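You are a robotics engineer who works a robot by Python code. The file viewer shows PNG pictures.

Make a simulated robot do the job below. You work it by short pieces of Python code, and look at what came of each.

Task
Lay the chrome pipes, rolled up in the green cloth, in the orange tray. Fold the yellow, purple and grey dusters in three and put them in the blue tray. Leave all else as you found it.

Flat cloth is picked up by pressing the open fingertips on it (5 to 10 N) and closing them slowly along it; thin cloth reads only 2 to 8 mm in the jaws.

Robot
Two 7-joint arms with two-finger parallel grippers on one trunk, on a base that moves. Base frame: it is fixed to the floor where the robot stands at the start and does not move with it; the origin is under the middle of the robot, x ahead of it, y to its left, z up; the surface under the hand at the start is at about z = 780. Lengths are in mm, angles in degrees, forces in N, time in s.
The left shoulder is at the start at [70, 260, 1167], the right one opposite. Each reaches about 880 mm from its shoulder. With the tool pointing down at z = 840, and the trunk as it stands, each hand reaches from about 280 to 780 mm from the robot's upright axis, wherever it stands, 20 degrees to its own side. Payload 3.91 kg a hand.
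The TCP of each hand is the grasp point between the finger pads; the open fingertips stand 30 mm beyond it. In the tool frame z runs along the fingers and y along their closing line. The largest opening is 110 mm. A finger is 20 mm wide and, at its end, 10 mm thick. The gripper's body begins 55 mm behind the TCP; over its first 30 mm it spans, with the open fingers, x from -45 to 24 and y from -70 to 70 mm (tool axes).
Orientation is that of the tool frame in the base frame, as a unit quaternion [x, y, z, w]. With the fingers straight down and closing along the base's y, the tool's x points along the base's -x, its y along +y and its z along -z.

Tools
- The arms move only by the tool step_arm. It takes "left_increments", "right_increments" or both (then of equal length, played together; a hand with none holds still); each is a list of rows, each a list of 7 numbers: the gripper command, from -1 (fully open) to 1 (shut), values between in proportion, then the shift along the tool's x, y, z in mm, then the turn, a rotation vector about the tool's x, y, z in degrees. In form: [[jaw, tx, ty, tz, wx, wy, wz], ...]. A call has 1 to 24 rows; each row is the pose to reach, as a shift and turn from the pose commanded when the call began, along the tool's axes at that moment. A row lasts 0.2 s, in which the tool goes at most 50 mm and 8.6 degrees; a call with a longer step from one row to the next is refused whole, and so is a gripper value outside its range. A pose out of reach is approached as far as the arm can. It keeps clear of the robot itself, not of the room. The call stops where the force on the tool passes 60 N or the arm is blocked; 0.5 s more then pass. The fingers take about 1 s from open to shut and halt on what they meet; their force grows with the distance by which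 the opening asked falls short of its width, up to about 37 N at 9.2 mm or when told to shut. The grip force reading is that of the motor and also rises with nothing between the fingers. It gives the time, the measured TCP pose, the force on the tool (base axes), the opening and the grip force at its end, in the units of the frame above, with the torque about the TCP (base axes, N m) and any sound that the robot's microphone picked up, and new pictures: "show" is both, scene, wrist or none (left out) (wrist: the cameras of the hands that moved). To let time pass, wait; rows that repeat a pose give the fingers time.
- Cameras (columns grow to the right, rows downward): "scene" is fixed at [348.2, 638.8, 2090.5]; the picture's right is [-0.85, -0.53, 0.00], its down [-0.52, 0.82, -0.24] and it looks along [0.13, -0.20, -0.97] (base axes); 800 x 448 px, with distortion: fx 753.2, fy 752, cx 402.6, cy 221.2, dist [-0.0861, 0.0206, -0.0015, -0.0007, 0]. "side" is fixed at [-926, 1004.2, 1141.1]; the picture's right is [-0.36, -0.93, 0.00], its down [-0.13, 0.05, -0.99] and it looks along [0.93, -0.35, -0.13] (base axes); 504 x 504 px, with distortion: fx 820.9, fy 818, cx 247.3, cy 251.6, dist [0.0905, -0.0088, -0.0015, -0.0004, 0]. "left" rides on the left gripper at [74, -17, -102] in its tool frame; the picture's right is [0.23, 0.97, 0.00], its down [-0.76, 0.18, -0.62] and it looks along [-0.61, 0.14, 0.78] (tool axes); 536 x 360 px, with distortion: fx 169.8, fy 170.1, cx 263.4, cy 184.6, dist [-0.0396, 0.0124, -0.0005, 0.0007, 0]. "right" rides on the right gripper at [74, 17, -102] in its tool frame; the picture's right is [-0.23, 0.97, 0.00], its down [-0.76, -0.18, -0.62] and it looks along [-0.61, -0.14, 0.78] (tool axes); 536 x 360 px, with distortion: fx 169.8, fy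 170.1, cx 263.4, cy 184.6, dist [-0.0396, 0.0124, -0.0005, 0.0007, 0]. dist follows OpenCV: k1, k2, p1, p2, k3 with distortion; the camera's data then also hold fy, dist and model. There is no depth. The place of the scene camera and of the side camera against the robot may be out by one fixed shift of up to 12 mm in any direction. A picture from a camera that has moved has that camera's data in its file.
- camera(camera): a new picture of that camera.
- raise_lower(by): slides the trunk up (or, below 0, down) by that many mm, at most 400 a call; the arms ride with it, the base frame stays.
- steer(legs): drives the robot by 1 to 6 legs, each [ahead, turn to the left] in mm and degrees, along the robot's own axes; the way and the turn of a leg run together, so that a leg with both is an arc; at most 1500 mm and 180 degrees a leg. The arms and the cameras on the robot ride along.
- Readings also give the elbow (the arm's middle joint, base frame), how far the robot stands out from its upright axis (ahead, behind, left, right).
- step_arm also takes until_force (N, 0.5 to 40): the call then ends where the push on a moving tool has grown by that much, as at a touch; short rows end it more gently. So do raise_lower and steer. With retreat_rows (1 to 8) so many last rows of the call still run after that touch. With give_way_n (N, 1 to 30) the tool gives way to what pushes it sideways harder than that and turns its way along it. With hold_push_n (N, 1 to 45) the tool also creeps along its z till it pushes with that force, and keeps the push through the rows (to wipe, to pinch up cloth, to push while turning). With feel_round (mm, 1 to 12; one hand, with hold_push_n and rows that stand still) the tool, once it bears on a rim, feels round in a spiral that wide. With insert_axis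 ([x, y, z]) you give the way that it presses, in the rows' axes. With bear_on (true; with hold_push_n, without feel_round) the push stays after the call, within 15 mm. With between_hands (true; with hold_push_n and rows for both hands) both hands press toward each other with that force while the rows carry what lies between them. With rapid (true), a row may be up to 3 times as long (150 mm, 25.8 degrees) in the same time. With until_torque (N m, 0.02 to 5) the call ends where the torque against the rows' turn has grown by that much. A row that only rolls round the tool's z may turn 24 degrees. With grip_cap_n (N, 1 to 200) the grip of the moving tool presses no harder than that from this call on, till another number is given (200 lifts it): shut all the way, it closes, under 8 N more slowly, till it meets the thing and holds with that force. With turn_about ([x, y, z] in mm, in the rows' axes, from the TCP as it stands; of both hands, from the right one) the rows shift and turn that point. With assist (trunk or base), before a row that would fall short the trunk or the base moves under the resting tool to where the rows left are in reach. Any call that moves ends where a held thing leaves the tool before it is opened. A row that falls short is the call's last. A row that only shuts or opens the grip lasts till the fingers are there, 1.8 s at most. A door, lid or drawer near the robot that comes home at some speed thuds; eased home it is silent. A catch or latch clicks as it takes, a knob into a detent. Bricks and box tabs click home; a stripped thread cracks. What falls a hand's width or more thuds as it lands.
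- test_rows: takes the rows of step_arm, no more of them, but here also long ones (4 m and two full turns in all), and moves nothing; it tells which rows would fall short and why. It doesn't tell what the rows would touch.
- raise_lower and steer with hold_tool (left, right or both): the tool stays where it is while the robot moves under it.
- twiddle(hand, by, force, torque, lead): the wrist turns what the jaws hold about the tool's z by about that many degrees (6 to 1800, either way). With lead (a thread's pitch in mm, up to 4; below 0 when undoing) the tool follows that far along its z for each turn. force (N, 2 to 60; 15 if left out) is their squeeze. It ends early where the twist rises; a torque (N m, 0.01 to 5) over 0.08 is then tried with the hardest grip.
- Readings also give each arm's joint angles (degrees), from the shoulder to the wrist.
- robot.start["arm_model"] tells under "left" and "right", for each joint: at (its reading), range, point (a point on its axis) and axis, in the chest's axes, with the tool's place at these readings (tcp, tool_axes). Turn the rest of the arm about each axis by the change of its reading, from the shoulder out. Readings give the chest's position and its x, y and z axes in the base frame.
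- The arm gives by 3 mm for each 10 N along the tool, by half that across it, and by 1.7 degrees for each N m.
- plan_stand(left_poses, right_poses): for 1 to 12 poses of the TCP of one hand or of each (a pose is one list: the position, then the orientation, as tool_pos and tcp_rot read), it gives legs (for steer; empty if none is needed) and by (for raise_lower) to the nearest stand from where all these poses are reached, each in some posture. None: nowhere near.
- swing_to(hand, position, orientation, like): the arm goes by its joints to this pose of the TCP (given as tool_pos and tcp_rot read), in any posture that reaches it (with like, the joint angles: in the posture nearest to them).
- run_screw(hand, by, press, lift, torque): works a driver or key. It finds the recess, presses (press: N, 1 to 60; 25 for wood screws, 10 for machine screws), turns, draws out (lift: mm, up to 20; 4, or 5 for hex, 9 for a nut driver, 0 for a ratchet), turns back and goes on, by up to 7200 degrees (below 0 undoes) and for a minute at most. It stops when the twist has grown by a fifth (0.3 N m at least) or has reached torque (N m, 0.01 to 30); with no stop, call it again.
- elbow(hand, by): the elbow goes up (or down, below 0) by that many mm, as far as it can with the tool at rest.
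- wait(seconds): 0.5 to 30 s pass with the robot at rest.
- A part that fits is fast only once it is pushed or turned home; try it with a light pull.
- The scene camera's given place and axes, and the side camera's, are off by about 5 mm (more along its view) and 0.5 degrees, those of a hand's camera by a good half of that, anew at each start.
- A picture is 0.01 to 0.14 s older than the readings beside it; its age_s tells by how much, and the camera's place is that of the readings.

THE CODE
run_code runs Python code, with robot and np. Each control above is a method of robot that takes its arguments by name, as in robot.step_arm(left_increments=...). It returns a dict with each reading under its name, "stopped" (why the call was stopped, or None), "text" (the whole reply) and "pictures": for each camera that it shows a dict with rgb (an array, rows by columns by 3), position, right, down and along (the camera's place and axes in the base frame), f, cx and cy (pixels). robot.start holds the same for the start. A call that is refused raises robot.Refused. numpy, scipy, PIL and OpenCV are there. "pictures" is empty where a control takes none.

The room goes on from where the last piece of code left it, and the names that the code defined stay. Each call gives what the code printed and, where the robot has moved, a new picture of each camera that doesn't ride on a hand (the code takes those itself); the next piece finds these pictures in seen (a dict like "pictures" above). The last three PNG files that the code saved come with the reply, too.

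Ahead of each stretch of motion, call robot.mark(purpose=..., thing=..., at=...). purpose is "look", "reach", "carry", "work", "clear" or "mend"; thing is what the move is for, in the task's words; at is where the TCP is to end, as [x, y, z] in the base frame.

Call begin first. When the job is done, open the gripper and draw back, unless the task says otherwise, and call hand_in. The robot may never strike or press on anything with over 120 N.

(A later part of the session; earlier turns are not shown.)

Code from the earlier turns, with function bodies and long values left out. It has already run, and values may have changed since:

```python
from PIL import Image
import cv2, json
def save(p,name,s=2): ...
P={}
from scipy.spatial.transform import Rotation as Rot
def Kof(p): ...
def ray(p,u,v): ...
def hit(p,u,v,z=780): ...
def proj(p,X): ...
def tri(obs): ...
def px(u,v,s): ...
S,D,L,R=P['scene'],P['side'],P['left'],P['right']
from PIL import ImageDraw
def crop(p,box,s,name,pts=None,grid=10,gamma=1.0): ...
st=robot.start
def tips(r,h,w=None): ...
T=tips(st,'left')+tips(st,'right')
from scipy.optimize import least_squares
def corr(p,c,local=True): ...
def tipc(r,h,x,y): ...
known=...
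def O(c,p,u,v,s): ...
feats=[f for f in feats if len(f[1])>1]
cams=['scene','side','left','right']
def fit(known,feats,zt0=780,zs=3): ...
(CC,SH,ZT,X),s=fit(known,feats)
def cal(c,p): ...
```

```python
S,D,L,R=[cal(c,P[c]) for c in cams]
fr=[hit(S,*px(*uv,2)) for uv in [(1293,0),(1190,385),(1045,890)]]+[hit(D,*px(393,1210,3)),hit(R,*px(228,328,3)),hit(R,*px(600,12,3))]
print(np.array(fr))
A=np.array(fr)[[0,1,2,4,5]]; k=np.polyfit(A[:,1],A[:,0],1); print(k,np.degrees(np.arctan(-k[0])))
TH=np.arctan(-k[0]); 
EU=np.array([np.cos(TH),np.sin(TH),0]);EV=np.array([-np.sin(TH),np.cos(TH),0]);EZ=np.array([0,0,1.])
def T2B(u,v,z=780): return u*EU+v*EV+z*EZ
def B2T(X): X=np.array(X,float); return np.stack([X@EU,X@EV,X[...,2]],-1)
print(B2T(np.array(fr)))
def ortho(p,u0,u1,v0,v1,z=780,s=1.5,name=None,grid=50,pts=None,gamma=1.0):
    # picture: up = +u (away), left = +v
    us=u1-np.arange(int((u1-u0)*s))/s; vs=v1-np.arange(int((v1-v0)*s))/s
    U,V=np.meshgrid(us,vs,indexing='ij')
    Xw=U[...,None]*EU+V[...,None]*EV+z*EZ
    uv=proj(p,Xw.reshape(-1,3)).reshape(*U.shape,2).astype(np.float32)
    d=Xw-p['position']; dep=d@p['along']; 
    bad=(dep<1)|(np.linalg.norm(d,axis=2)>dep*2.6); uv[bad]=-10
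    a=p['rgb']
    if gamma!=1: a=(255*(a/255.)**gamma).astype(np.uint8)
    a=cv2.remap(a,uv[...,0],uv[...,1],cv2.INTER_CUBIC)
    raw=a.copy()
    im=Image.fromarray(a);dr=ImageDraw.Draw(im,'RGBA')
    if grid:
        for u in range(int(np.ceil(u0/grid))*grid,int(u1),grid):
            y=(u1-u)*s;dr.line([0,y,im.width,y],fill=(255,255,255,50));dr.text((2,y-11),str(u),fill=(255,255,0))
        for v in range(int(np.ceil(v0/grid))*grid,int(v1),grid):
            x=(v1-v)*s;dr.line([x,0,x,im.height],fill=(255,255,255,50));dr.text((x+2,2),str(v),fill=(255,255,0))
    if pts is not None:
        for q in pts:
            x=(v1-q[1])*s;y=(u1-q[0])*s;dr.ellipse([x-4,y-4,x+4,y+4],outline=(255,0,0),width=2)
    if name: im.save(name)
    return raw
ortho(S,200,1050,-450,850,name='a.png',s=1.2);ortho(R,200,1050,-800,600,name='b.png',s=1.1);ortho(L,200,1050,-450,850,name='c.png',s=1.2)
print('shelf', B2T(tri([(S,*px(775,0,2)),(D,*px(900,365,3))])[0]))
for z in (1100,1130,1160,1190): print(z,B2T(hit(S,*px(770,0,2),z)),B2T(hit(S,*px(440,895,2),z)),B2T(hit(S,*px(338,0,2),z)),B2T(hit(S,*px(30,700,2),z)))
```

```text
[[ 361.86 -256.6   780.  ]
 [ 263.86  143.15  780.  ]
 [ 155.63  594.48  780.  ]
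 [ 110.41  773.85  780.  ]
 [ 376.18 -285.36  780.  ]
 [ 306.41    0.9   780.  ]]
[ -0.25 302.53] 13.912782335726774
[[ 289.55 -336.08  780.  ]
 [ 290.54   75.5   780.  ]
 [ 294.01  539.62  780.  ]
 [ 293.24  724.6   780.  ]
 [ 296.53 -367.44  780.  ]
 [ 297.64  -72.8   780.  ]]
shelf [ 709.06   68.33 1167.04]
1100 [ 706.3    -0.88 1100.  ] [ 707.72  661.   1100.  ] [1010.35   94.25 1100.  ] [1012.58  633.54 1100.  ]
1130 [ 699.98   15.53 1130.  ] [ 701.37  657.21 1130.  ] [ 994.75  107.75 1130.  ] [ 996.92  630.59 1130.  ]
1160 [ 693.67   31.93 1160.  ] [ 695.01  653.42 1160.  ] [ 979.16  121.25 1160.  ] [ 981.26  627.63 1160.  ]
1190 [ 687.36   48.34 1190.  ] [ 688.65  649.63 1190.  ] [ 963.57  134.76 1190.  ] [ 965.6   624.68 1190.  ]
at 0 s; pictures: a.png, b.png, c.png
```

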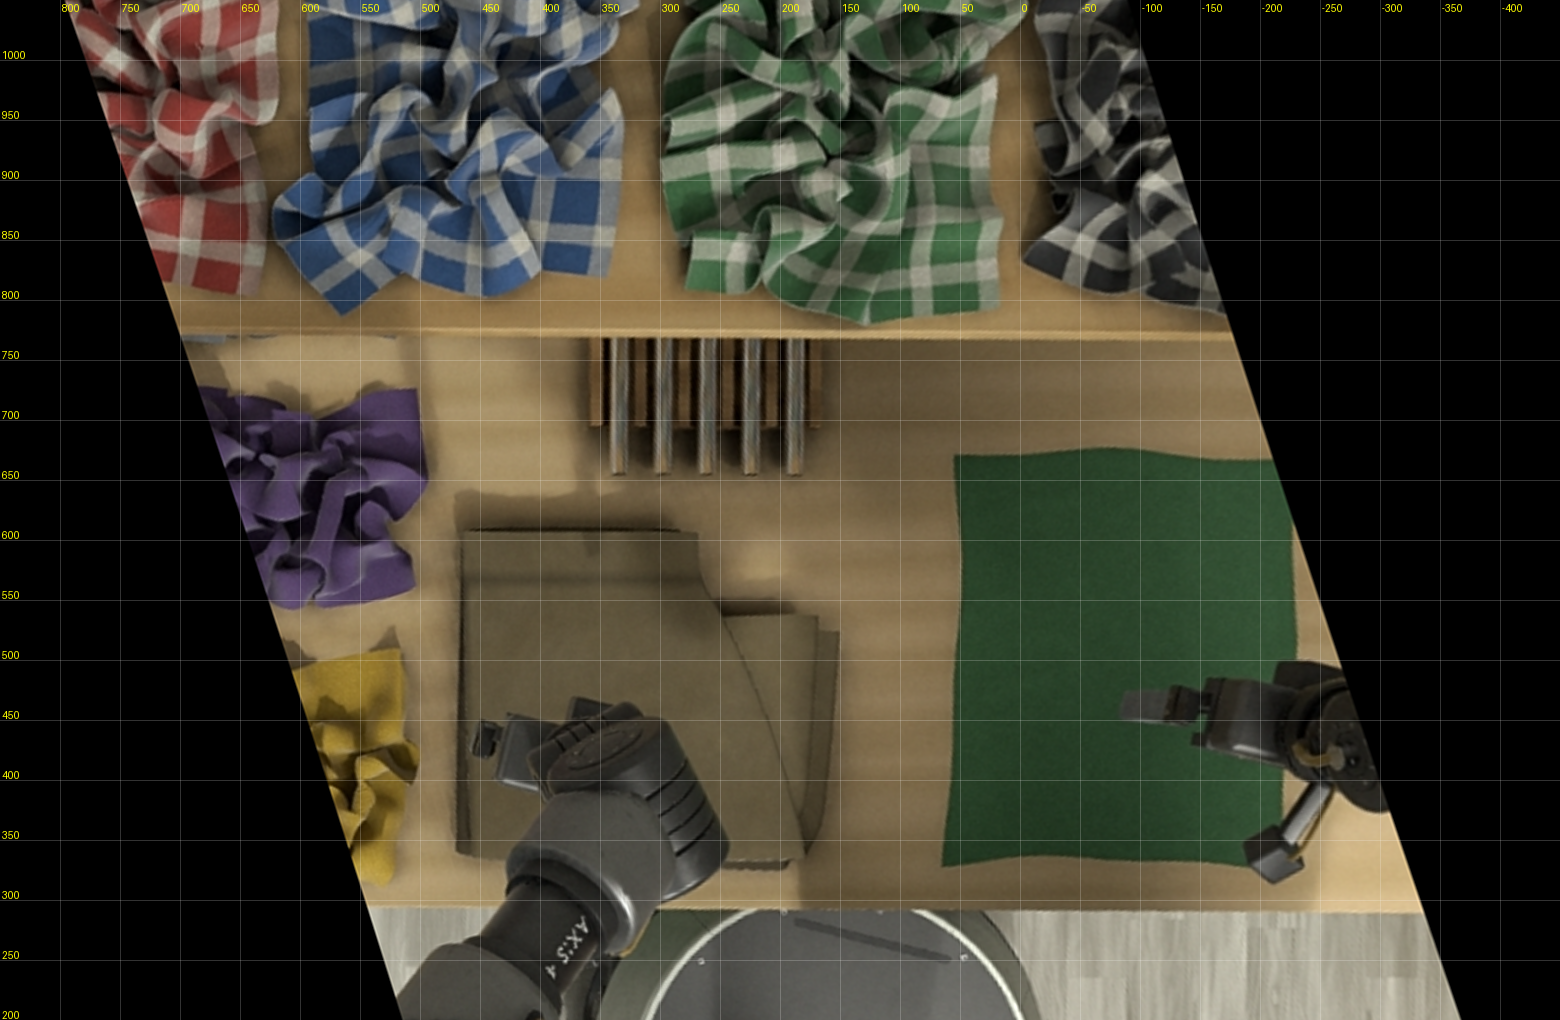

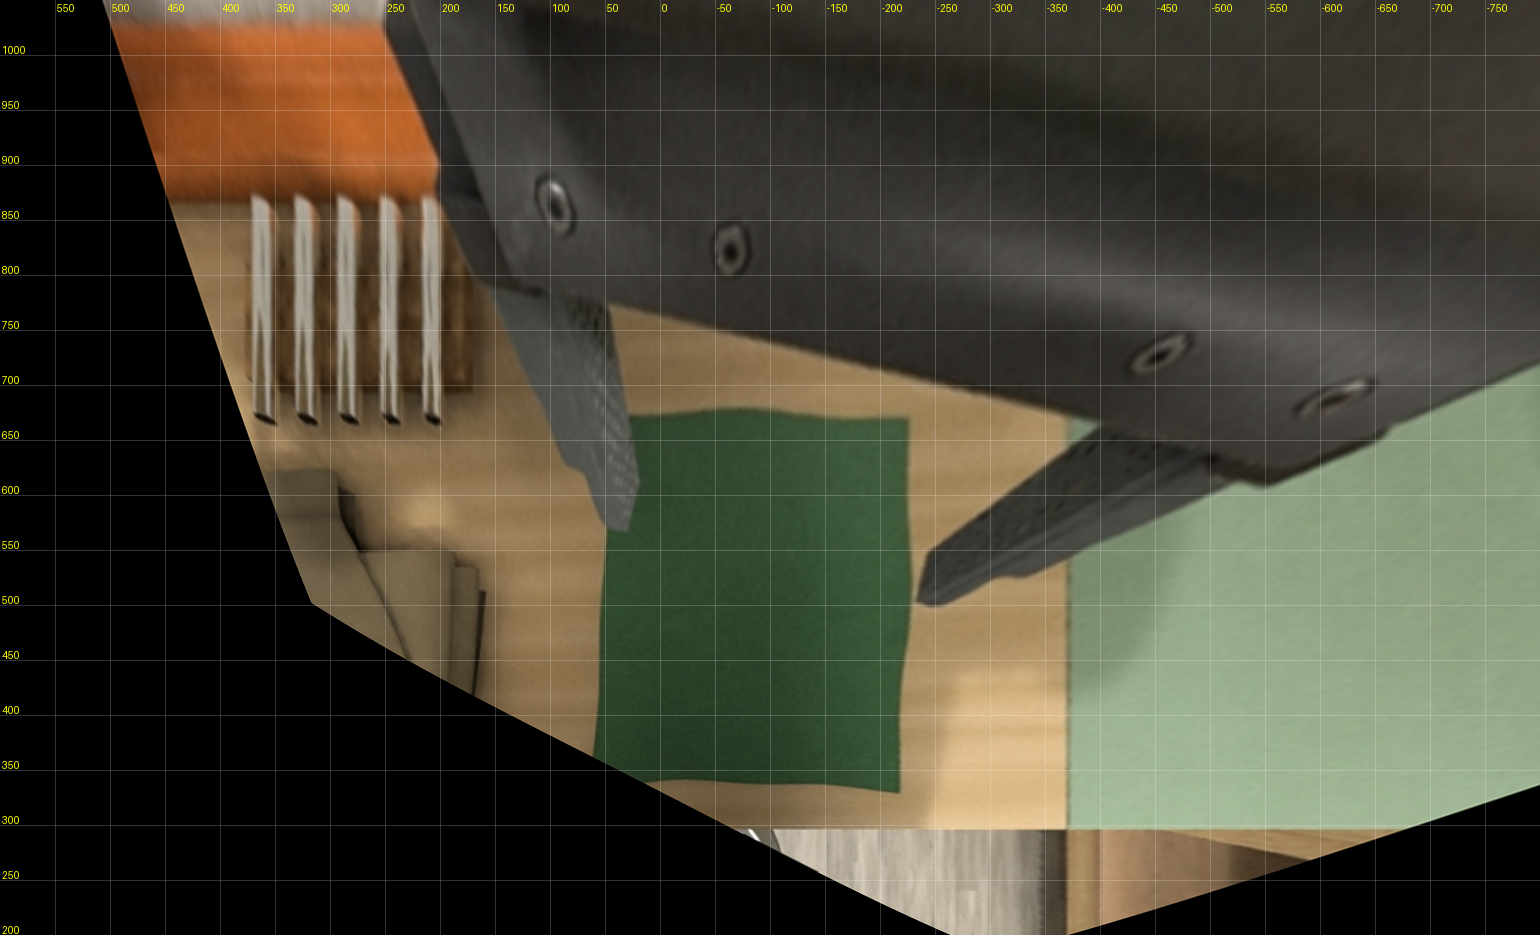

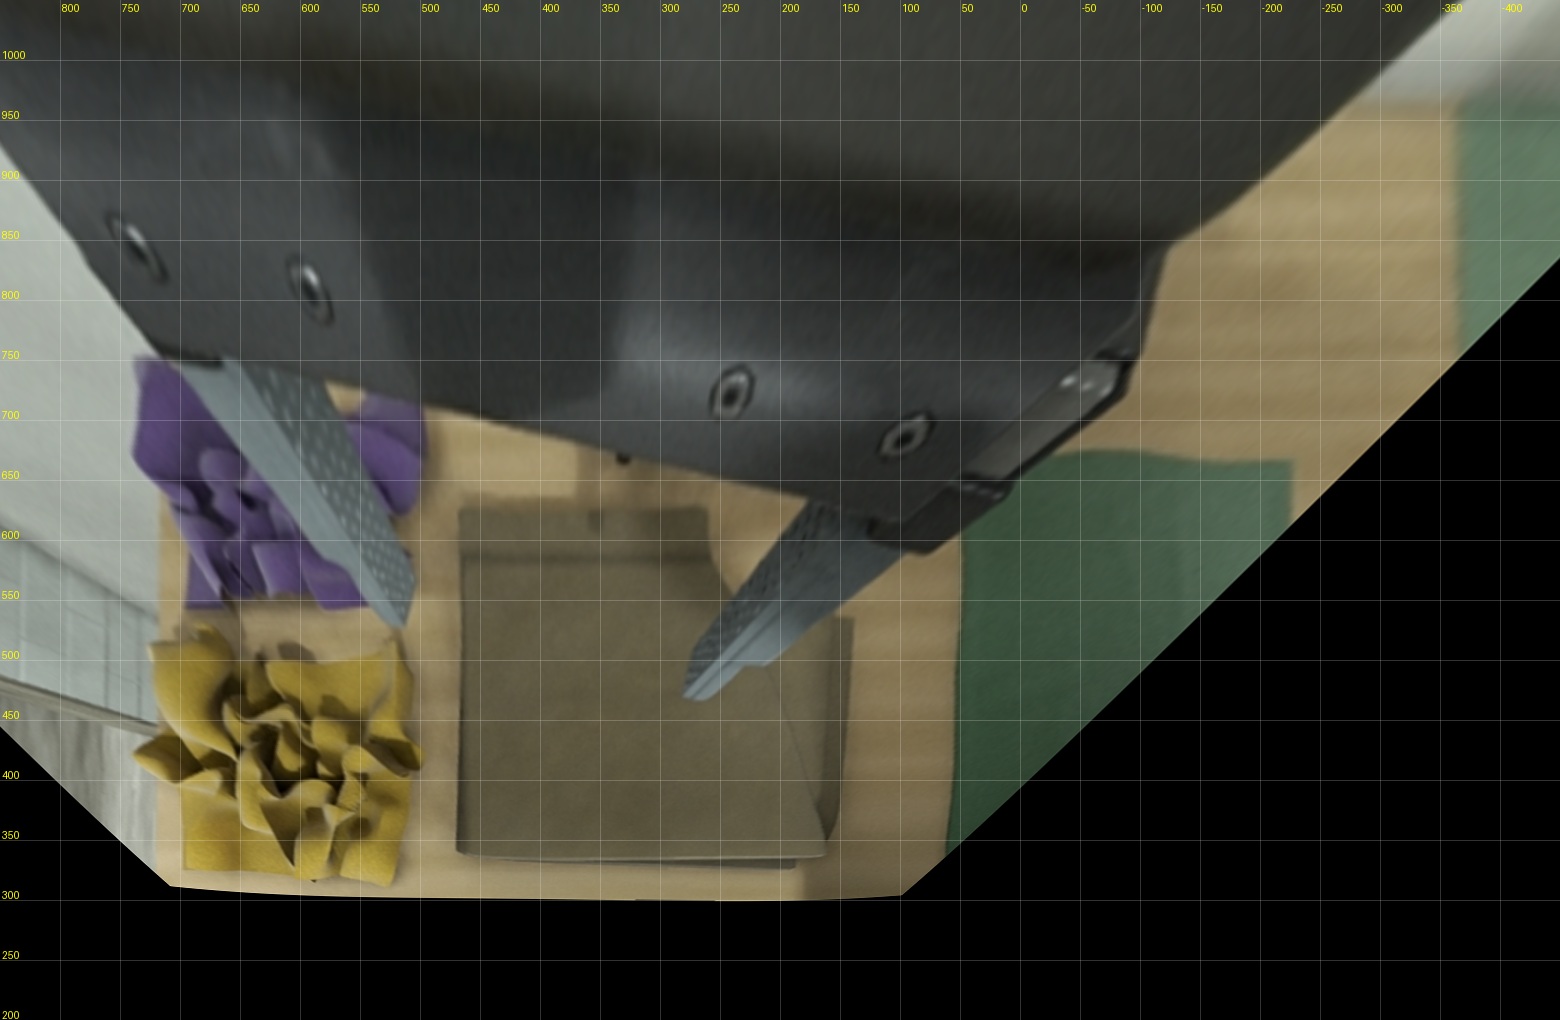

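```python
np.set_printoptions(precision=1)
def hitu(p,x,y,u):
    o,d=ray(p,x,y); return B2T(o+d*(u-o@EU)/(d@EU))
def hitv(p,x,y,v):
    o,d=ray(p,x,y); return B2T(o+d*(v-o@EV)/(d@EV))
crop(D,(280,80,470,150),8,'a.png',gamma=.7)
crop(R,(380,90,536,250),8,'b.png',gamma=.8)
crop(S,(280,150,400,290),9,'c.png',gamma=.7)
for nm,(x,y) in dict(shelf_top=(1000,364),shelf_bot=(1000,390),shelf_endtop=(1310,366),shelf_topL=(100,352),shelf_botL=(100,386)).items(): print(nm,hitu(D,*px(x,y,3),696))
print('orange bottom near-left',B2T(hit(D,115,304)), 'rim near-left',hitu(D,115,292,866),'rim near-right',hitu(D,246,276.5,866))
for z in (808,812,816): print(z,'rim far-left',B2T(hit(D,94,284.5,z)),'far-right',B2T(hit(D,222,270,z)),'near l',B2T(hit(D,113,292,z)),'near r',B2T(hit(D,247,276,z)))
print('bracket',hitu(D,*px(705,400,3),965),hitu(D,*px(705,570,3),965),hitu(D,*px(1270,400,3),965))
print('lower shelf',hitu(D,*px(1467,1477,3),320),'apron',hitu(D,*px(800,1190,3),310))
for z in (200,250,300,350):
    q=np.array([hit(S,*px(*uv,2),z) for uv in [(1320,338),(1210,370),(1145,530),(1200,660),(1330,705),(1410,370)]])
    A=np.c_[2*q[:,:2],np.ones(len(q))];c=np.linalg.lstsq(A,(q[:,:2]**2).sum(1),rcond=None)[0];print(z,c[:2],np.sqrt(c[2]+c[0]**2+c[1]**2))
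```

```text
shelf_top [ 696.    34.1 1157. ]
shelf_bot [ 696.    33.7 1138.9]
shelf_endtop [ 696.  -281.5 1156.7]
shelf_topL [ 696.   690.1 1157.5]
shelf_botL [ 696.   691.  1138.9]
orange bottom near-left [878.6 463.1 780. ] rim near-left [866.  468.5 808.1] rim near-right [866.  140.8 807.2]
808 rim far-left [968.8 467.9 808. ] far-right [968.4 139.3 808. ] near l [868.6 471.7 808. ] near r [866.2 137.8 808. ]
812 rim far-left [948.9 476.9 812. ] far-right [948.5 152.3 812. ] near l [850.  480.6 812. ] near r [847.6 150.8 812. ]
816 rim far-left [929.1 485.8 816. ] far-right [928.6 165.2 816. ] near l [831.3 489.5 816. ] near r [829.  163.8 816. ]
bracket [ 965.  104. 1132.] [965.  104.5 999. ] [ 965.  -525.7 1130.2]
lower shelf [320.  -43.2 448.9] apron [310.  491.  739.9]
200 [-10.7 -13.2] 240.7409741912297
250 [-0.9  4.1] 234.34882746732472
300 [ 8.8 21.5] 227.95668074341975
350 [18.5 38.9] 221.56453401951495
at 0 s; pictures: a.png, b.png, c.png
```

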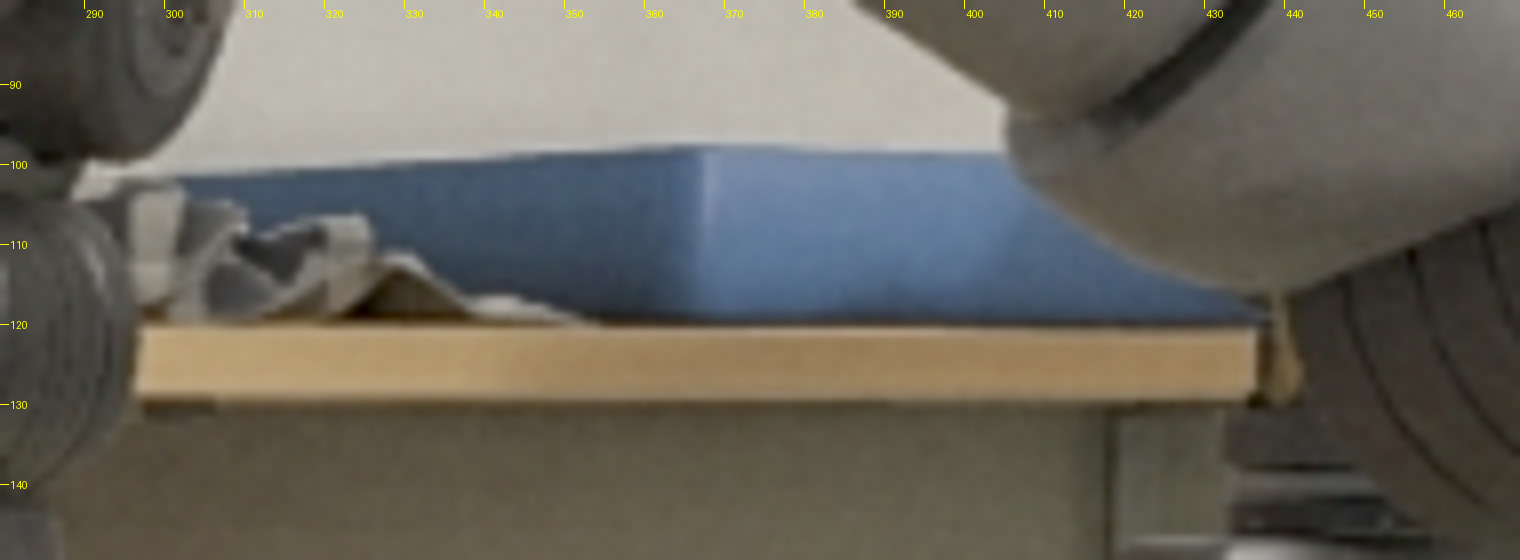

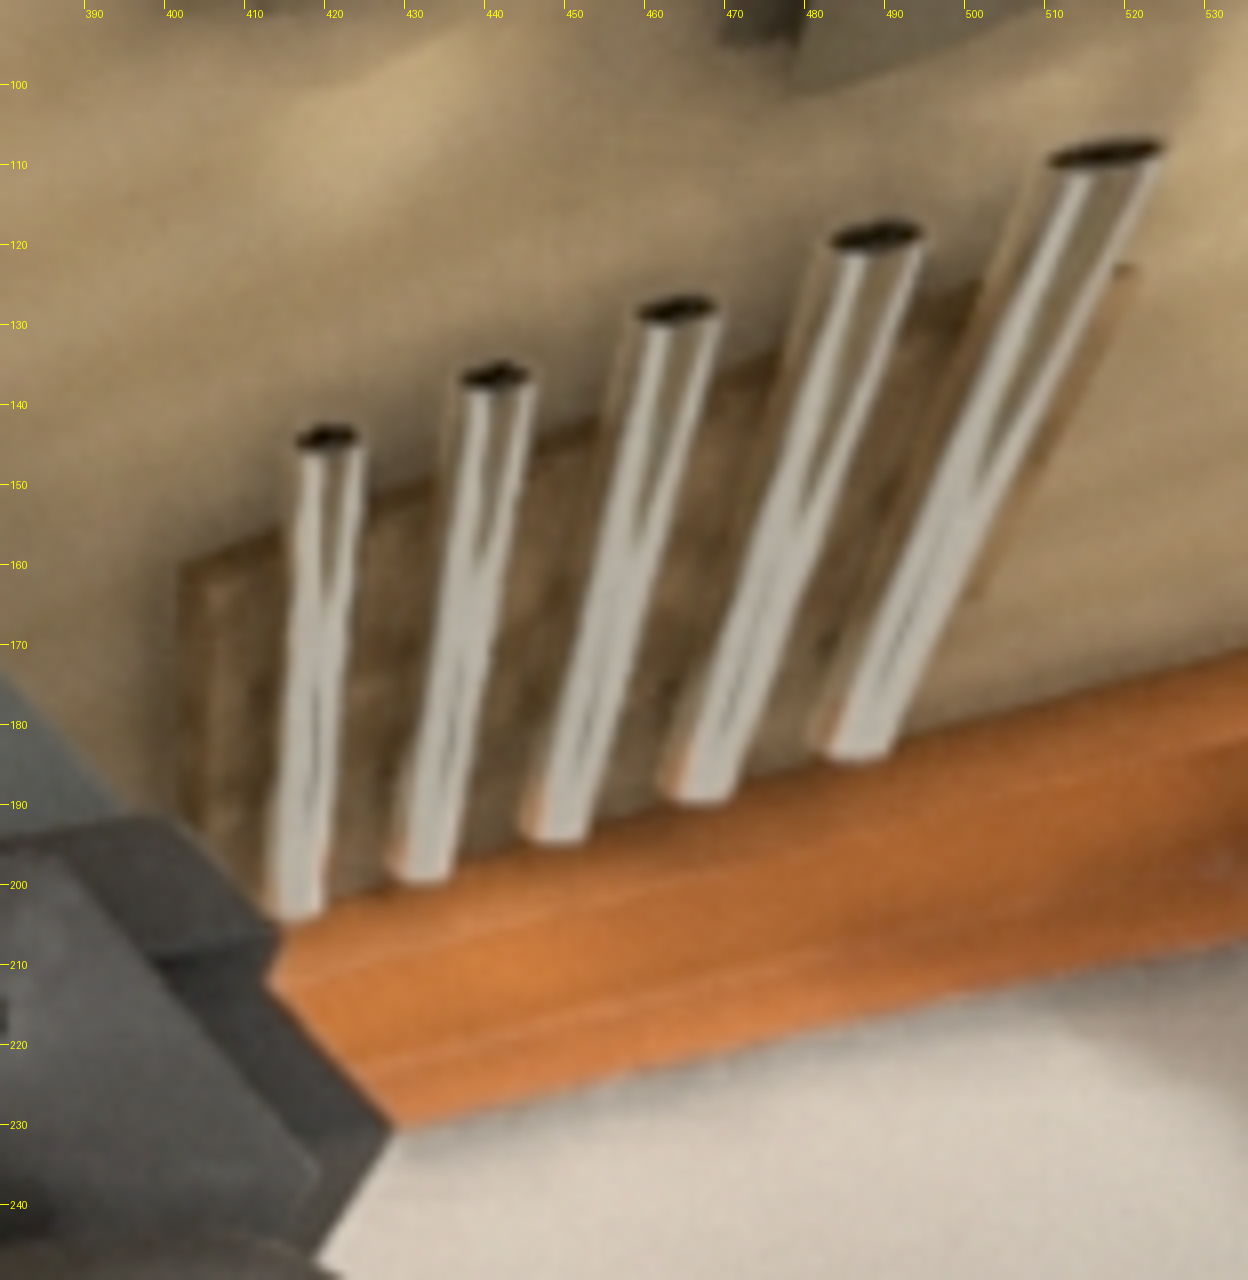

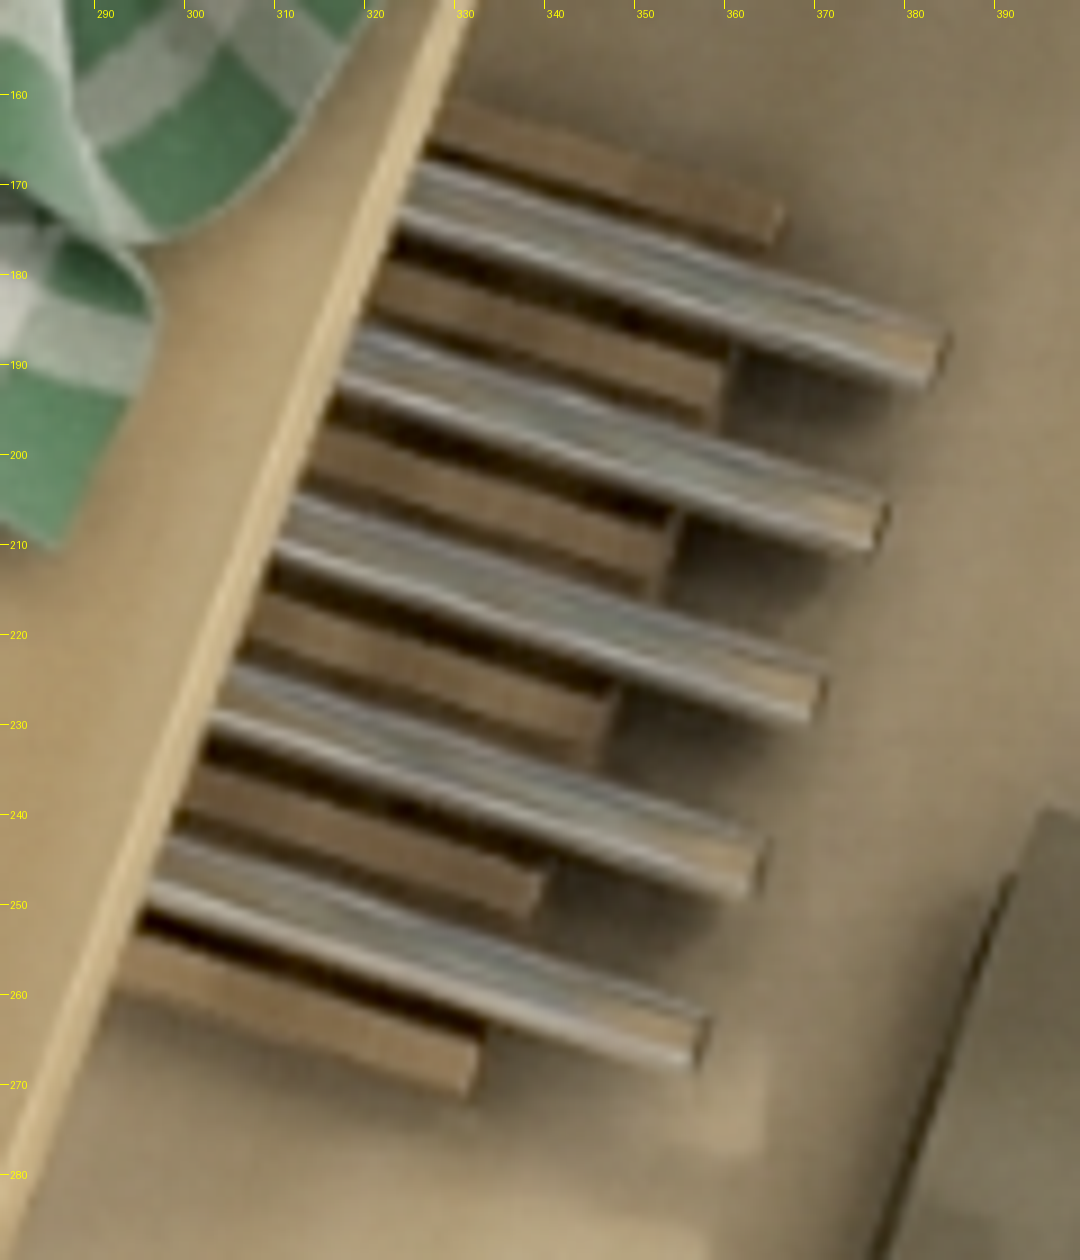

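```python
import time
AM=robot.start['arm_model']
def fk(h,q):
    m=AM[h];Rc=np.eye(3);tc=np.zeros(3);pts=[];axs=[]
    for i in range(7):
        p=Rc@np.array(m['point'][i])+tc;a=Rc@np.array(m['axis'][i]);a/=np.linalg.norm(a)
        pts.append(p);axs.append(a)
        Ri=Rot.from_rotvec(a*np.radians(q[i]-m['at'][i])).as_matrix()
        Rc=Ri@Rc;tc=Ri@(tc-p)+p
    return Rc@np.array(m['tcp'])+tc,Rc@np.array(m['tool_axes']).T,np.array(pts),np.array(axs)
RT=np.stack([EU,EV,EZ],1)  # table->base
def ori(yaw=0,tilt=0,lean=0):
    # in table axes. tilt: fingers point ahead (away from camera side); lean: fingers point to tool +y
    R0=np.diag([-1.,1,-1])
    return Rot.from_euler('z',yaw,degrees=True).as_matrix()@Rot.from_euler('x',lean,degrees=True).as_matrix()@Rot.from_euler('y',-tilt,degrees=True).as_matrix()@R0
LAST=robot.start
def chest(r=None):
    r=r or LAST
    return RT.T@np.array(r['chest position']),RT.T@np.array(r['chest axes']).T
def stand(u,v,hd,z=1167): return np.array([u,v,z],float),Rot.from_euler('z',hd,degrees=True).as_matrix()
def fkT(h,q,ch=None):
    c,Rc=ch or chest();t,Rm,pts,ax=fk(h,q);return Rc@t+c,Rc@Rm,pts@Rc.T+c
def ik(h,pos,Rm,q0,ch=None,w=0.02):
    lo,hi=np.array(AM[h]['range']).T
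    def f(q):
        t,Rq,_=fkT(h,q,ch)
        return np.r_[t-pos,3*np.degrees(Rot.from_matrix(Rq@Rm.T).as_rotvec()),w*(q-q0)]
    s=least_squares(f,np.clip(q0,lo+1,hi-1),bounds=(lo,hi));return s.x,np.linalg.norm(s.fun[:6])
def shelfclear(h,q,ch=None):
    t,Rm,p=fkT(h,q,ch);best=(1e9,None)
    segs=[('upper',p[1],p[3],60),('fore',p[3],p[4],52),('j5',p[4],p[5],52),('wrist',p[5],t-Rm[:,2]*100,45),('body',t-Rm[:,2]*80+Rm[:,1]*45-Rm[:,0]*10,t-Rm[:,2]*80-Rm[:,1]*45-Rm[:,0]*10,38)]
    for n,a,b,r in segs:
        for s in np.linspace(0,1,15):
            x=a+(b-a)*s;d=np.hypot(max(696-x[0],0),max(1139-x[2],x[2]-1205,0))-r
            if d<best[0]:best=(round(d),n)
    return best
def meas(h,r=None):
    r=r or LAST
    return RT.T@np.array(r[h+'_tool_pos']),RT.T@Rot.from_quat(r[h+'_tcp_rot']).as_matrix()
for h in('left','right'):
    q=np.array(LAST[h+'_joint angles']);print(h,fkT(h,q)[0],meas(h)[0]);print(fkT(h,q)[2])
def toB(pos,Rm): return list(map(float,RT@np.array(pos,float))),list(map(float,Rot.from_matrix(RT@Rm).as_quat()))
def row(c,pos,Rm,jaw):
    return [float(jaw)]+[float(x) for x in c[1].T@(np.array(pos,float)-c[0])]+[float(x) for x in np.degrees(Rot.from_matrix(c[1].T@Rm).as_rotvec())]
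def test(h,poses):
    c=meas(h);r=robot.test_rows(**{h+'_increments':[row(c,p,Rm,-1) for p,Rm in poses]});return r['text']
q=np.array(LAST['left_joint angles'])
for p,Rm in [((560,300,930),ori(0,15)),((735,335,826),ori(0,15)),((735,190,826),ori(0,15)),((600,100,900),ori(-45,15)),((540,-82,815),ori(-90,15))]:
    q,e=ik('left',np.array(p),Rm,q);print(p,q,round(e,1),shelfclear('left',q),fkT('left',q)[2][3])
print(test('left',[((560,300,930),ori(0,15)),((735,335,826),ori(0,15)),((735,190,826),ori(0,15)),((600,100,900),ori(-45,15)),((540,-82,815),ori(-90,15))]))
```

```text
left [427.7 399.8 961.9] [427.7 400.1 961.8]
[[ 113.1  165.5 1166.8]
 [ 130.5  235.6 1166.9]
 [ 165.6  324.6 1228.1]
 [ 276.6  527.4 1361. ]
 [ 415.   393.4 1228.1]
 [ 427.6  400.1 1151.9]
 [ 427.6  400.  1096.9]]
right [ 452.9  -54.9 1003.6] [ 453.1  -55.  1003.1]
[[  22.8 -199.1 1166.8]
 [   5.4 -269.4 1166.9]
 [  90.9 -260.9 1241.1]
 [ 304.3 -220.2 1395.8]
 [ 409.6  -63.7 1257.1]
 [ 453.   -54.9 1193.6]
 [ 452.9  -54.9 1138.6]]
(560, 300, 930) [-41.8 136.6  13.4 122.2 -37.4  -4.3 164.2] 0.0 (135, 'j5') [ 394.9  432.5 1355.3]
(735, 335, 826) [-66.  147.    6.1  81.8 -12.2  11.6 158.2] 23.5 (33, 'fore') [ 474.6  359.9 1268.4]
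(735, 190, 826) [-66.  147.   24.1  91.1 -22.2   2.4 161. ] 59.9 (39, 'j5') [ 476.3  351.4 1272.8]
(600, 100, 900) [-66.  147.   46.4 108.1 -43.2   0.5 130.5] 4.9 (89, 'j5') [ 476.3  342.9 1281.3]
(540, -82, 815) [-66.  147.   39.7 118.  -15.3  -1.7  91.2] 149.4 (133, 'j5') [ 476.5  345.2 1278.5]
left hand would fall short: row 2, 3, 4, 5 (row 2: joint 1, 2 at its end (1 is at the shoulder); short by 27.0 mm and 0.0 degrees; another posture of the arm reaches the last pose; with assist the robot looks for a place from which the rows are in reach)
at 0 s; pictures: scene, side
```

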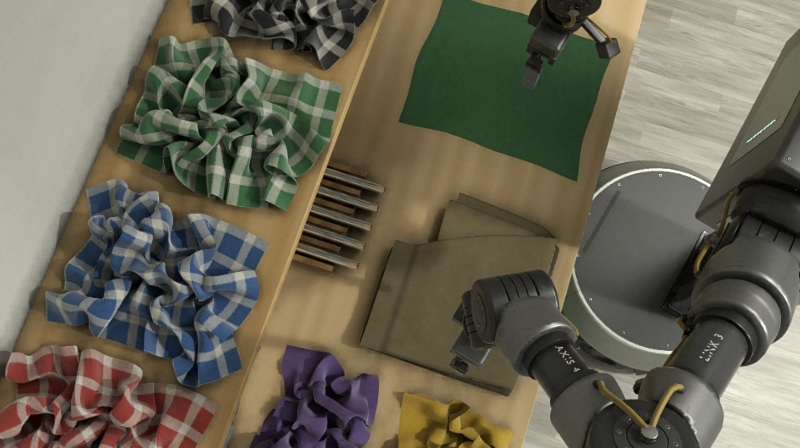

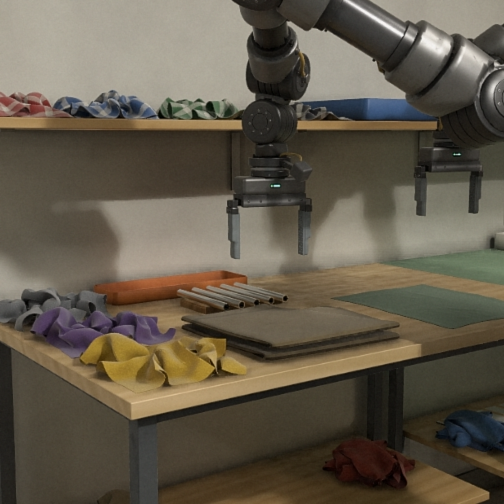

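```python
def ikn(h,pos,Rm,q0,ch=None,it=60):
    lo,hi=np.array(AM[h]['range']).T;q=np.array(q0,float);ch=ch or chest()
    c,Rc=ch;pl=Rc.T@(np.array(pos,float)-c);Rl=Rc.T@Rm
    for _ in range(it):
        t,Rq,pts,ax=fk(h,q)
        e=np.r_[pl-t,200*Rot.from_matrix(Rl@Rq.T).as_rotvec()]
        if np.linalg.norm(e)<.3:break
        J=np.vstack([np.cross(ax,t-pts).T,200*ax.T])
        free=np.ones(7,bool)
        for k in range(3):
            Jf=J*free;dq=np.degrees(Jf.T@np.linalg.solve(Jf@Jf.T+100*np.eye(6),e))
            bad=((q<=lo+.01)&(dq<0))|((q>=hi-.01)&(dq>0))
            if not bad.any():break
            free&=~bad
        dq*=min(1,20/max(abs(dq).max(),1e-9));q=np.clip(q+dq,lo,hi)
    return q,np.linalg.norm(e)
def sols(h,pos,Rm,ch=None,n=60,seed=0):
    lo,hi=np.array(AM[h]['range']).T;rng=np.random.default_rng(seed);out=[]
    for i in range(n):
        q,e=ikn(h,pos,Rm,lo+(hi-lo)*rng.random(7),ch)
        if e<.5 and all(abs(q-o).max()>18 for o in out): out.append(q)
    return sorted(out,key=lambda q:q[0])
def marg(h,q):
    lo,hi=np.array(AM[h]['range']).T;return round(np.minimum(q-lo,hi-q).min())
def show(h,p,Rm,ch=None):
    print(h,p)
    for q in sols(h,p,Rm,ch): print('  ',q.round(),'m',marg(h,q),'elb',fkT(h,q,ch)[2][3].round(),shelfclear(h,q,ch))
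show('left',(735,335,826),ori(0,15));show('left',(540,-82,815),ori(-90,15));show('left',(540,-82,815),ori(90,-15))
show('left',(655,0,810),ori(-90,0));show('left',(655,0,810),ori(90,0));show('right',(655,-165,810),ori(90,0));show('right',(655,-165,810),ori(-90,0));show('right',(345,-165,810),ori(90,0));show('left',(345,0,810),ori(-90,0))
```

```text
left (735, 335, 826)
   [  40.   16.   12.   73.   26. -101.  -30.] m 14 elb [404. 279. 907.] (78, 'j5')
   [  44.   14.   36.   68.  -54. -102.   29.] m 13 elb [419. 275. 923.] (78, 'j5')
   [  44.   17.    2.   66.   61. -102.  -57.] m 13 elb [423. 281. 929.] (78, 'j5')
   [  49.   17.   37.   57.  -81. -101.   54.] m 3 elb [437. 295. 951.] (78, 'j5')
   [ 62.  44. -42.  55. -84. -36. 100.] m 0 elb [ 446.  411. 1051.] (17, 'fore')
   [ 70.  47. -64.  59. -77. -22. 108.] m 7 elb [ 450.  424. 1083.] (9, 'fore')
   [  76.   -0.   78.   57.   80.  -28. -127.] m 4 elb [ 496.  175. 1082.] (6, 'j5')
   [ 83.  49. -94.  64. -66.  -7. 118.] m 18 elb [ 456.  427. 1130.] (8, 'j5')
   [  89.    1.  108.   64.   64.   -6. -142.] m 20 elb [ 505.  178. 1148.] (7, 'j5')
   [  92.   47. -115.   67.  -56.    1.  127.] m 28 elb [ 462.  421. 1163.] (11, 'fore')
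   [ 103.   10.  143.   72.   35.   13. -166.] m 4 elb [ 505.  229. 1225.] (23, 'fore')
   [ 104.   41. -146.   72.  -37.   12.  142.] m 1 elb [ 473.  392. 1213.] (21, 'j5')
left (540, -82, 815)
   [ 72.  15. -79.  84. -80. -15.  78.] m 4 elb [ 494.  215. 1060.] (101, 'j5')
   [  84.   15. -100.   88.  -63.   -4.   86.] m 21 elb [ 507.  213. 1123.] (112, 'j5')
   [  95.   11. -121.   91.  -45.    4.   95.] m 26 elb [ 507.  191. 1186.] (120, 'fore')
   [ 107.    1. -146.   93.  -19.   10.  108.] m 1 elb [ 487.  136. 1250.] (127, 'fore')
left (540, -82, 815)
   [  70.   14.  -73.   83.  -83.  -18. -103.] m 1 elb [ 489.  213. 1045.] (98, 'fore')
   [  85.   15. -101.   88.  -62.   -4.  -94.] m 22 elb [ 507.  212. 1126.] (113, 'j5')
   [  97.   10. -124.   91.  -42.    5.  -84.] m 23 elb [ 506.  186. 1195.] (121, 'fore')
   [ 107.    0. -147.   93.  -18.   10.  -71.] m 0 elb [ 485.  132. 1253.] (128, 'fore')
left (655, 0, 810)
   [  42.   -7.   -8.   71.    1. -113.  -66.] m 2 elb [384. 122. 908.] (93, 'j5')
   [  45.  -12.   12.   65.  -43. -115.  -36.] m 0 elb [388.  98. 924.] (93, 'j5')
   [  46.   -3.  -27.   65.   43. -115.  -96.] m 0 elb [404. 135. 924.] (93, 'j5')
   [ 81.   9. -89.  48. -83.  -6.  53.] m 1 elb [ 500.  172. 1107.] (19, 'j5')
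   [  88.    8. -110.   55.  -72.    9.   62.] m 12 elb [ 504.  170. 1142.] (30, 'j5')
   [  94.    6. -128.   61.  -58.   21.   73.] m 19 elb [ 502.  160. 1176.] (43, 'j5')
   [100. -23. 147.  66.  42.  28. 143.] m 0 elb [ 443.   23. 1204.] (43, 'j5')
   [ 101.    2. -147.   67.  -38.   30.   88.] m 0 elb [ 495.  138. 1210.] (55, 'j5')
left (655, 0, 810)
   [  42.   -9.   -1.   70.  -16. -113.  125.] m 2 elb [382. 113. 910.] (93, 'j5')
   [  42.   -6.  -13.   70.   12. -113.  106.] m 2 elb [387. 127. 909.] (93, 'j5')
   [  44.   -3.  -22.   68.   33. -114.   91.] m 1 elb [398. 134. 917.] (93, 'j5')
   [  45.  -12.   12.   66.  -43. -115.  144.] m 0 elb [387.  98. 924.] (93, 'j5')
   [  81.    9.  -91.   49.  -83.   -5. -127.] m 1 elb [ 500.  172. 1109.] (19, 'fore')
   [  94.    6. -127.   61.  -59.   20. -107.] m 20 elb [ 503.  161. 1174.] (42, 'fore')
   [ 100.    2. -145.   66.  -41.   29.  -94.] m 2 elb [ 496.  141. 1207.] (54, 'j5')
   [100. -23. 146.  66.  43.  28. -36.] m 0 elb [ 442.   22. 1203.] (42, 'fore')
right (655, -165, 810)
   [ 61. -22. -13.  28.  21. -91. -99.] m 1 elb [ 350. -200. 1024.] (93, 'j5')
   [ 65. -18.  -9.  22. -30. -88. -54.] m 5 elb [ 362. -234. 1042.] (93, 'j5')
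right (655, -165, 810)
   [ 62. -23. -12.  26.  23. -90.  79.] m 0 elb [ 352. -197. 1029.] (93, 'j5')
   [ 62. -18.  -9.  28. -21. -91. 118.] m 5 elb [ 355. -228. 1026.] (93, 'j5')
   [ 72. -18. -13.   8. -34. -78. 131.] m 5 elb [ 374. -234. 1085.] (93, 'j5')
right (345, -165, 810)
   [  87.    9. -107.  120.  -76.  -11.   96.] m 8 elb [ 364. -390. 1137.] (272, 'upper')
   [ 113.  -11. -147.  122.  -26.   -6.  103.] m 0 elb [ 365. -264. 1288.] (281, 'upper')
left (345, 0, 810)
   [  85.    8. -106.  128.  -80.  -14.  133.] m 4 elb [ 501.  167. 1123.] (136, 'upper')
   [ 113.  -14. -147.  129.  -25.  -12.  136.] m 0 elb [ 437.   47. 1288.] (212, 'upper')
at 0 s; pictures: none, as the robot has not moved
```

```python
print('low shelf corner',hitv(D,*px(1467,1477,3),-340),hitv(D,*px(1213,1358,3),-340))
print('rear leg',hitv(D,*px(1120,1200,3),-345), 'front-left leg',hitu(D,*px(430,1400,3),315))
for z in (800,900,1000,1100,1200,1300): print(z,'chest front low corner',hit(S,*px(1393,437,2),z),'led',hit(S,*px(1520,262,2),z))
print('column foot',hit(S,*px(1330,615,2),250),hit(S,*px(1410,465,2),250))
print('blue tray corner',[hitu(D,367.5,97.5,u) for u in (700,720,740)])
r=robot.test_rows(left_increments=[[-1,0,0,10,0,0,0]]);print(r)
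def best(h,p,Rm,ch):
    o=sols(h,p,Rm,ch,n=25)
    hi=[q for q in o if abs(q[5])<60 and q[1]<90];lo=[q for q in o if abs(q[5])>=60 and q[1]<90]
    f=lambda L:(lambda q:(q.round().astype(int).tolist(),marg(h,q),shelfclear(h,q,ch)[0]))(max(L,key=lambda q:marg(h,q))) if L else None
    return f(hi),f(lo)
keys=[('left',(735,335,826),ori(0,25)),('left',(735,190,826),ori(0,25)),('left',(540,-82,815),ori(-90,25)),('left',(655,0,810),ori(-90,0)),('right',(655,-165,810),ori(90,0)),('left',(345,0,810),ori(-90,0)),('right',(345,-165,810),ori(90,0))]
for sd in [(0,0,0),(60,-7,0),(100,-10,-3)]:
    ch=stand(*sd);print(sd)
    for h,p,Rm in keys: print('  ',h,p,best(h,p,Rm,ch))
```

```text
low shelf corner [ 552.1 -340.   285. ] [ 824.8 -340.   290.6]
rear leg [ 949.7 -345.   399.3] front-left leg [315.  696.6 678.6]
800 chest front low corner [ 87.2  96.6 800. ] led [  59.2 -116.5  800. ]
900 chest front low corner [108.1 139.  900. ] led [ 82.3 -57.5 900. ]
1000 chest front low corner [ 129.   181.4 1000. ] led [ 105.4    1.6 1000. ]
1100 chest front low corner [ 150.   223.9 1100. ] led [ 128.5   60.6 1100. ]
1200 chest front low corner [ 170.9  266.3 1200. ] led [ 151.6  119.7 1200. ]
1300 chest front low corner [ 191.8  308.8 1300. ] led [ 174.7  178.7 1300. ]
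column foot [-62.9 107.8 250. ] [ -63.1 -115.6  250. ]
blue tray corner [array([ 700. ,  -66.8, 1208.1]), array([ 720. ,  -85.6, 1209.2]), array([ 740. , -104.3, 1210.3])]
{'stopped': None, 'text': 'every row is in reach', 'every row is in reach': '', 'pictures': {}}
(0, 0, 0)
   left (735, 335, 826) (([80, 30, -89, 54, -58, -14, 110], 26, 45), ([49, 12, 5, 57, -50, -79, 40], 34, 95))
   left (735, 190, 826) (([97, 8, -140, 62, -36, 5, 155], 7, 56), ([58, 9, -26, 52, -64, -67, 80], 20, 84))
   left (540, -82, 815) (([94, -3, -124, 78, -32, 12, 88], 20, 139), None)
   left (655, 0, 810) (None, ([59, -18, -7, 33, -40, -95, -31], 5, 93))
   right (655, -165, 810) (([90, 5, -122, 49, -65, 20, 49], 19, 38), ([46, -5, -13, 64, 17, -110, -93], 5, 93))
   left (345, 0, 810) (([115, -23, -142, 117, -26, -2, 128], 0, 257), None)
   right (345, -165, 810) (([109, 4, -147, 133, -34, -17, 110], 0, 207), None)
(60, -7, 0)
   left (735, 335, 826) (([84, 39, -99, 77, -56, -17, 124], 28, 40), ([43, 6, 22, 71, -77, -91, 54], 7, 95))
   left (735, 190, 826) (([102, 13, -141, 82, -35, -6, 162], 6, 43), ([42, -4, -22, 73, 73, -93, -51], 11, 95))
   left (540, -82, 815) (([95, 0, -124, 93, -31, 2, 94], 23, 121), ([22, -23, -26, 93, 32, -113, -86], 0, 166))
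   left (655, 0, 810) (([95, -11, -130, 58, -56, 24, 75], 12, 47), ([41, -17, -20, 68, 1, -112, -65], 3, 93))
   right (655, -165, 810) (([94, 12, -120, 75, -62, 11, 64], 22, 31), None)
   left (345, 0, 810) (([110, -23, -134, 126, -36, -10, 136], 0, 188), None)
   right (345, -165, 810) (([107, -4, -147, 142, -35, -28, 122], 0, 144), None)
(100, -10, -3)
   left (735, 335, 826) (([75, 50, -84, 91, -64, -26, 127], 20, 35), None)
   left (735, 190, 826) (([97, 26, -124, 94, -50, -19, 159], 13, 29), ([37, 11, -36, 90, 73, -106, -35], 9, 95))
   left (540, -82, 815) (([96, 4, -124, 104, -31, -7, 99], 23, 74), ([14, -22, -24, 105, 19, -115, -76], 0, 166))
   left (655, 0, 810) (([95, -2, -122, 76, -60, 12, 83], 21, 32), None)
   right (655, -165, 810) (([95, 10, -121, 83, -60, 9, 70], 24, 29), None)
   left (345, 0, 810) (([105, -23, -129, 133, -46, -17, 147], 0, 133), None)
   right (345, -165, 810) (None, None)
at 0 s; pictures: scene, side
```

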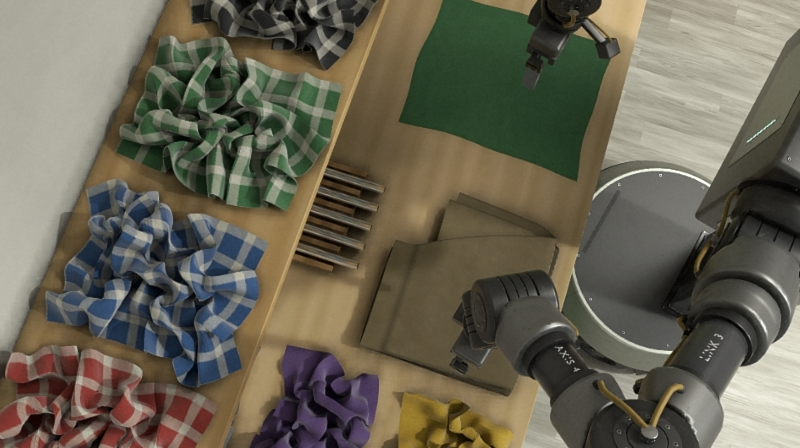

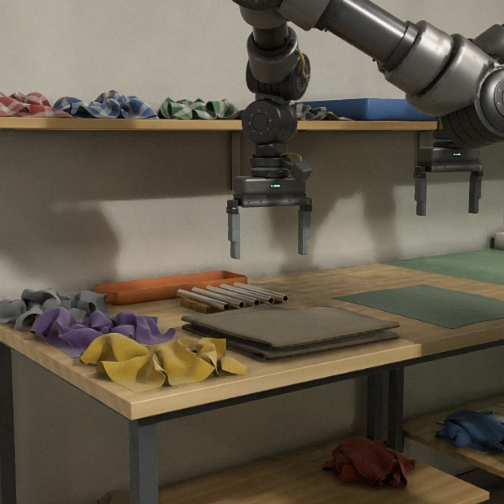

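```python
def rodr(a,t):
    K=np.array([[0,-a[2],a[1]],[a[2],0,-a[0]],[-a[1],a[0],0]]);return np.eye(3)+np.sin(t)*K+(1-np.cos(t))*K@K
_M={h:(np.array(AM[h]['point']),np.array(AM[h]['axis'])/np.linalg.norm(AM[h]['axis'],axis=1)[:,None],np.array(AM[h]['at']),np.array(AM[h]['tcp']),np.array(AM[h]['tool_axes']).T,np.array(AM[h]['range']).T) for h in AM}
def fk(h,q):
    Pp,Aa,at,tcp,ta,_=_M[h];Rc=np.eye(3);tc=np.zeros(3);pts=np.zeros((7,3));axs=np.zeros((7,3));d=np.radians(np.array(q)-at)
    for i in range(7):
        p=Rc@Pp[i]+tc;a=Rc@Aa[i];pts[i]=p;axs[i]=a;Ri=rodr(a,d[i]);Rc=Ri@Rc;tc=Ri@(tc-p)+p
    return Rc@tcp+tc,Rc@ta,pts,axs
def logR(M):
    w=np.array([M[2,1]-M[1,2],M[0,2]-M[2,0],M[1,0]-M[0,1]])/2;s=np.linalg.norm(w);c=(np.trace(M)-1)/2
    return w*(np.arctan2(s,c)/s) if s>1e-9 else w
def iko(h,pos,Rm,q0,ch=None,it=45):
    lo,hi=_M[h][5];q=np.array(q0,float);c,Rc=ch or chest();pl=Rc.T@(np.array(pos,float)-c);Rl=Rc.T@Rm
    for i in range(it):
        t,Rq,pts,ax=fk(h,q);e=np.r_[pl-t,200*logR(Rl@Rq.T)]
        J=np.vstack([np.cross(ax,t-pts).T,200*ax.T]);Jp=J.T@np.linalg.inv(J@J.T+30*np.eye(6))
        dq=np.degrees(Jp@e)
        if i<it-8:
            g=np.exp(np.clip((lo-q)/10,-30,3))-np.exp(np.clip((q-hi)/10,-30,3));g/=abs(g).sum()
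            n=np.linalg.svd(J)[2][-1];dq+=n*(n@g)*14
        dq*=min(1,20/max(abs(dq).max(),1e-9));q=q+dq
    return q,np.linalg.norm(e)
def evalk(keys,ch,verbose=False):
    ms=[]
    for h,p,Rm in keys:
        b=None
        for j7 in (100,-80):
            q,e=iko(h,p,Rm,[92,10,-115,85,-50,0,j7],ch);m=marg(h,q) if e<1 else -99
            if b is None or m>b[0]: b=(m,q)
            if m>=0: break
        ms.append(b[0])
        if verbose: print(h,p,b[0],b[1].round(),shelfclear(h,b[1],ch),fkT(h,b[1],ch)[2][3].round())
    return ms
keys=[('left',(740,335,826),ori(0,20)),('left',(740,190,826),ori(0,20)),('left',(560,-82,815),ori(-90,20)),('left',(655,10,810),ori(-90,0)),('right',(655,-175,810),ori(90,0)),('left',(345,10,810),ori(-90,0)),('right',(345,-175,810),ori(90,0)),('left',(690,10,815),ori(-90,0,30)),('right',(690,-175,815),ori(90,0,-30))]
t0=time.time()
for z in (1067,1117,1167,1217):
    for sd in [(0,0,-13.9),(0,0,-8),(30,-7,-8),(60,-14,-8)]:
        print(z,sd,evalk(keys,stand(*sd,z)))
print(time.time()-t0, ori(-90,0,30)[:,2],ori(90,0,-30)[:,2])
```

```text
1067 (0, 0, -13.9) [22, 21, 33, 20, -8, 7, 16, 22, 21]
1067 (0, 0, -8) [24, 22, 32, 20, 12, 12, 10, 23, 28]
1067 (30, -7, -8) [23, 21, 34, 21, 19, 7, 4, 23, 27]
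1067 (60, -14, -8) [22, 19, 34, 23, 21, 2, -1, 22, 27]
1117 (0, 0, -13.9) [26, 23, 33, 21, -12, 10, 19, 23, 21]
1117 (0, 0, -8) [26, 24, 31, 20, 11, 15, 13, 24, 29]
1117 (30, -7, -8) [26, 23, 33, 22, 19, 10, 7, 23, 28]
1117 (60, -14, -8) [25, 21, 34, 23, 22, 5, 2, 22, 28]
1167 (0, 0, -13.9) [29, 25, 34, 22, -20, 15, 23, 25, 21]
1167 (0, 0, -8) [29, 26, 31, 20, 6, 20, 17, 25, 31]
1167 (30, -7, -8) [29, 25, 33, 22, 18, 15, 12, 24, 30]
1167 (60, -14, -8) [29, 24, 34, 23, 22, 10, 7, 23, 29]
1217 (0, 0, -13.9) [33, 28, 35, 22, -38, 20, 23, 27, 19]
1217 (0, 0, -8) [33, 28, 30, 17, -5, 22, 23, 27, 30]
1217 (30, -7, -8) [32, 28, 32, 22, 15, 21, 18, 26, 32]
1217 (60, -14, -8) [32, 26, 34, 23, 21, 16, 14, 25, 31]
1.8351848125457764 [ 0.5  0.  -0.9] [ 0.5 -0.  -0.9]
at 0 s; pictures: none, as the robot has not moved
```

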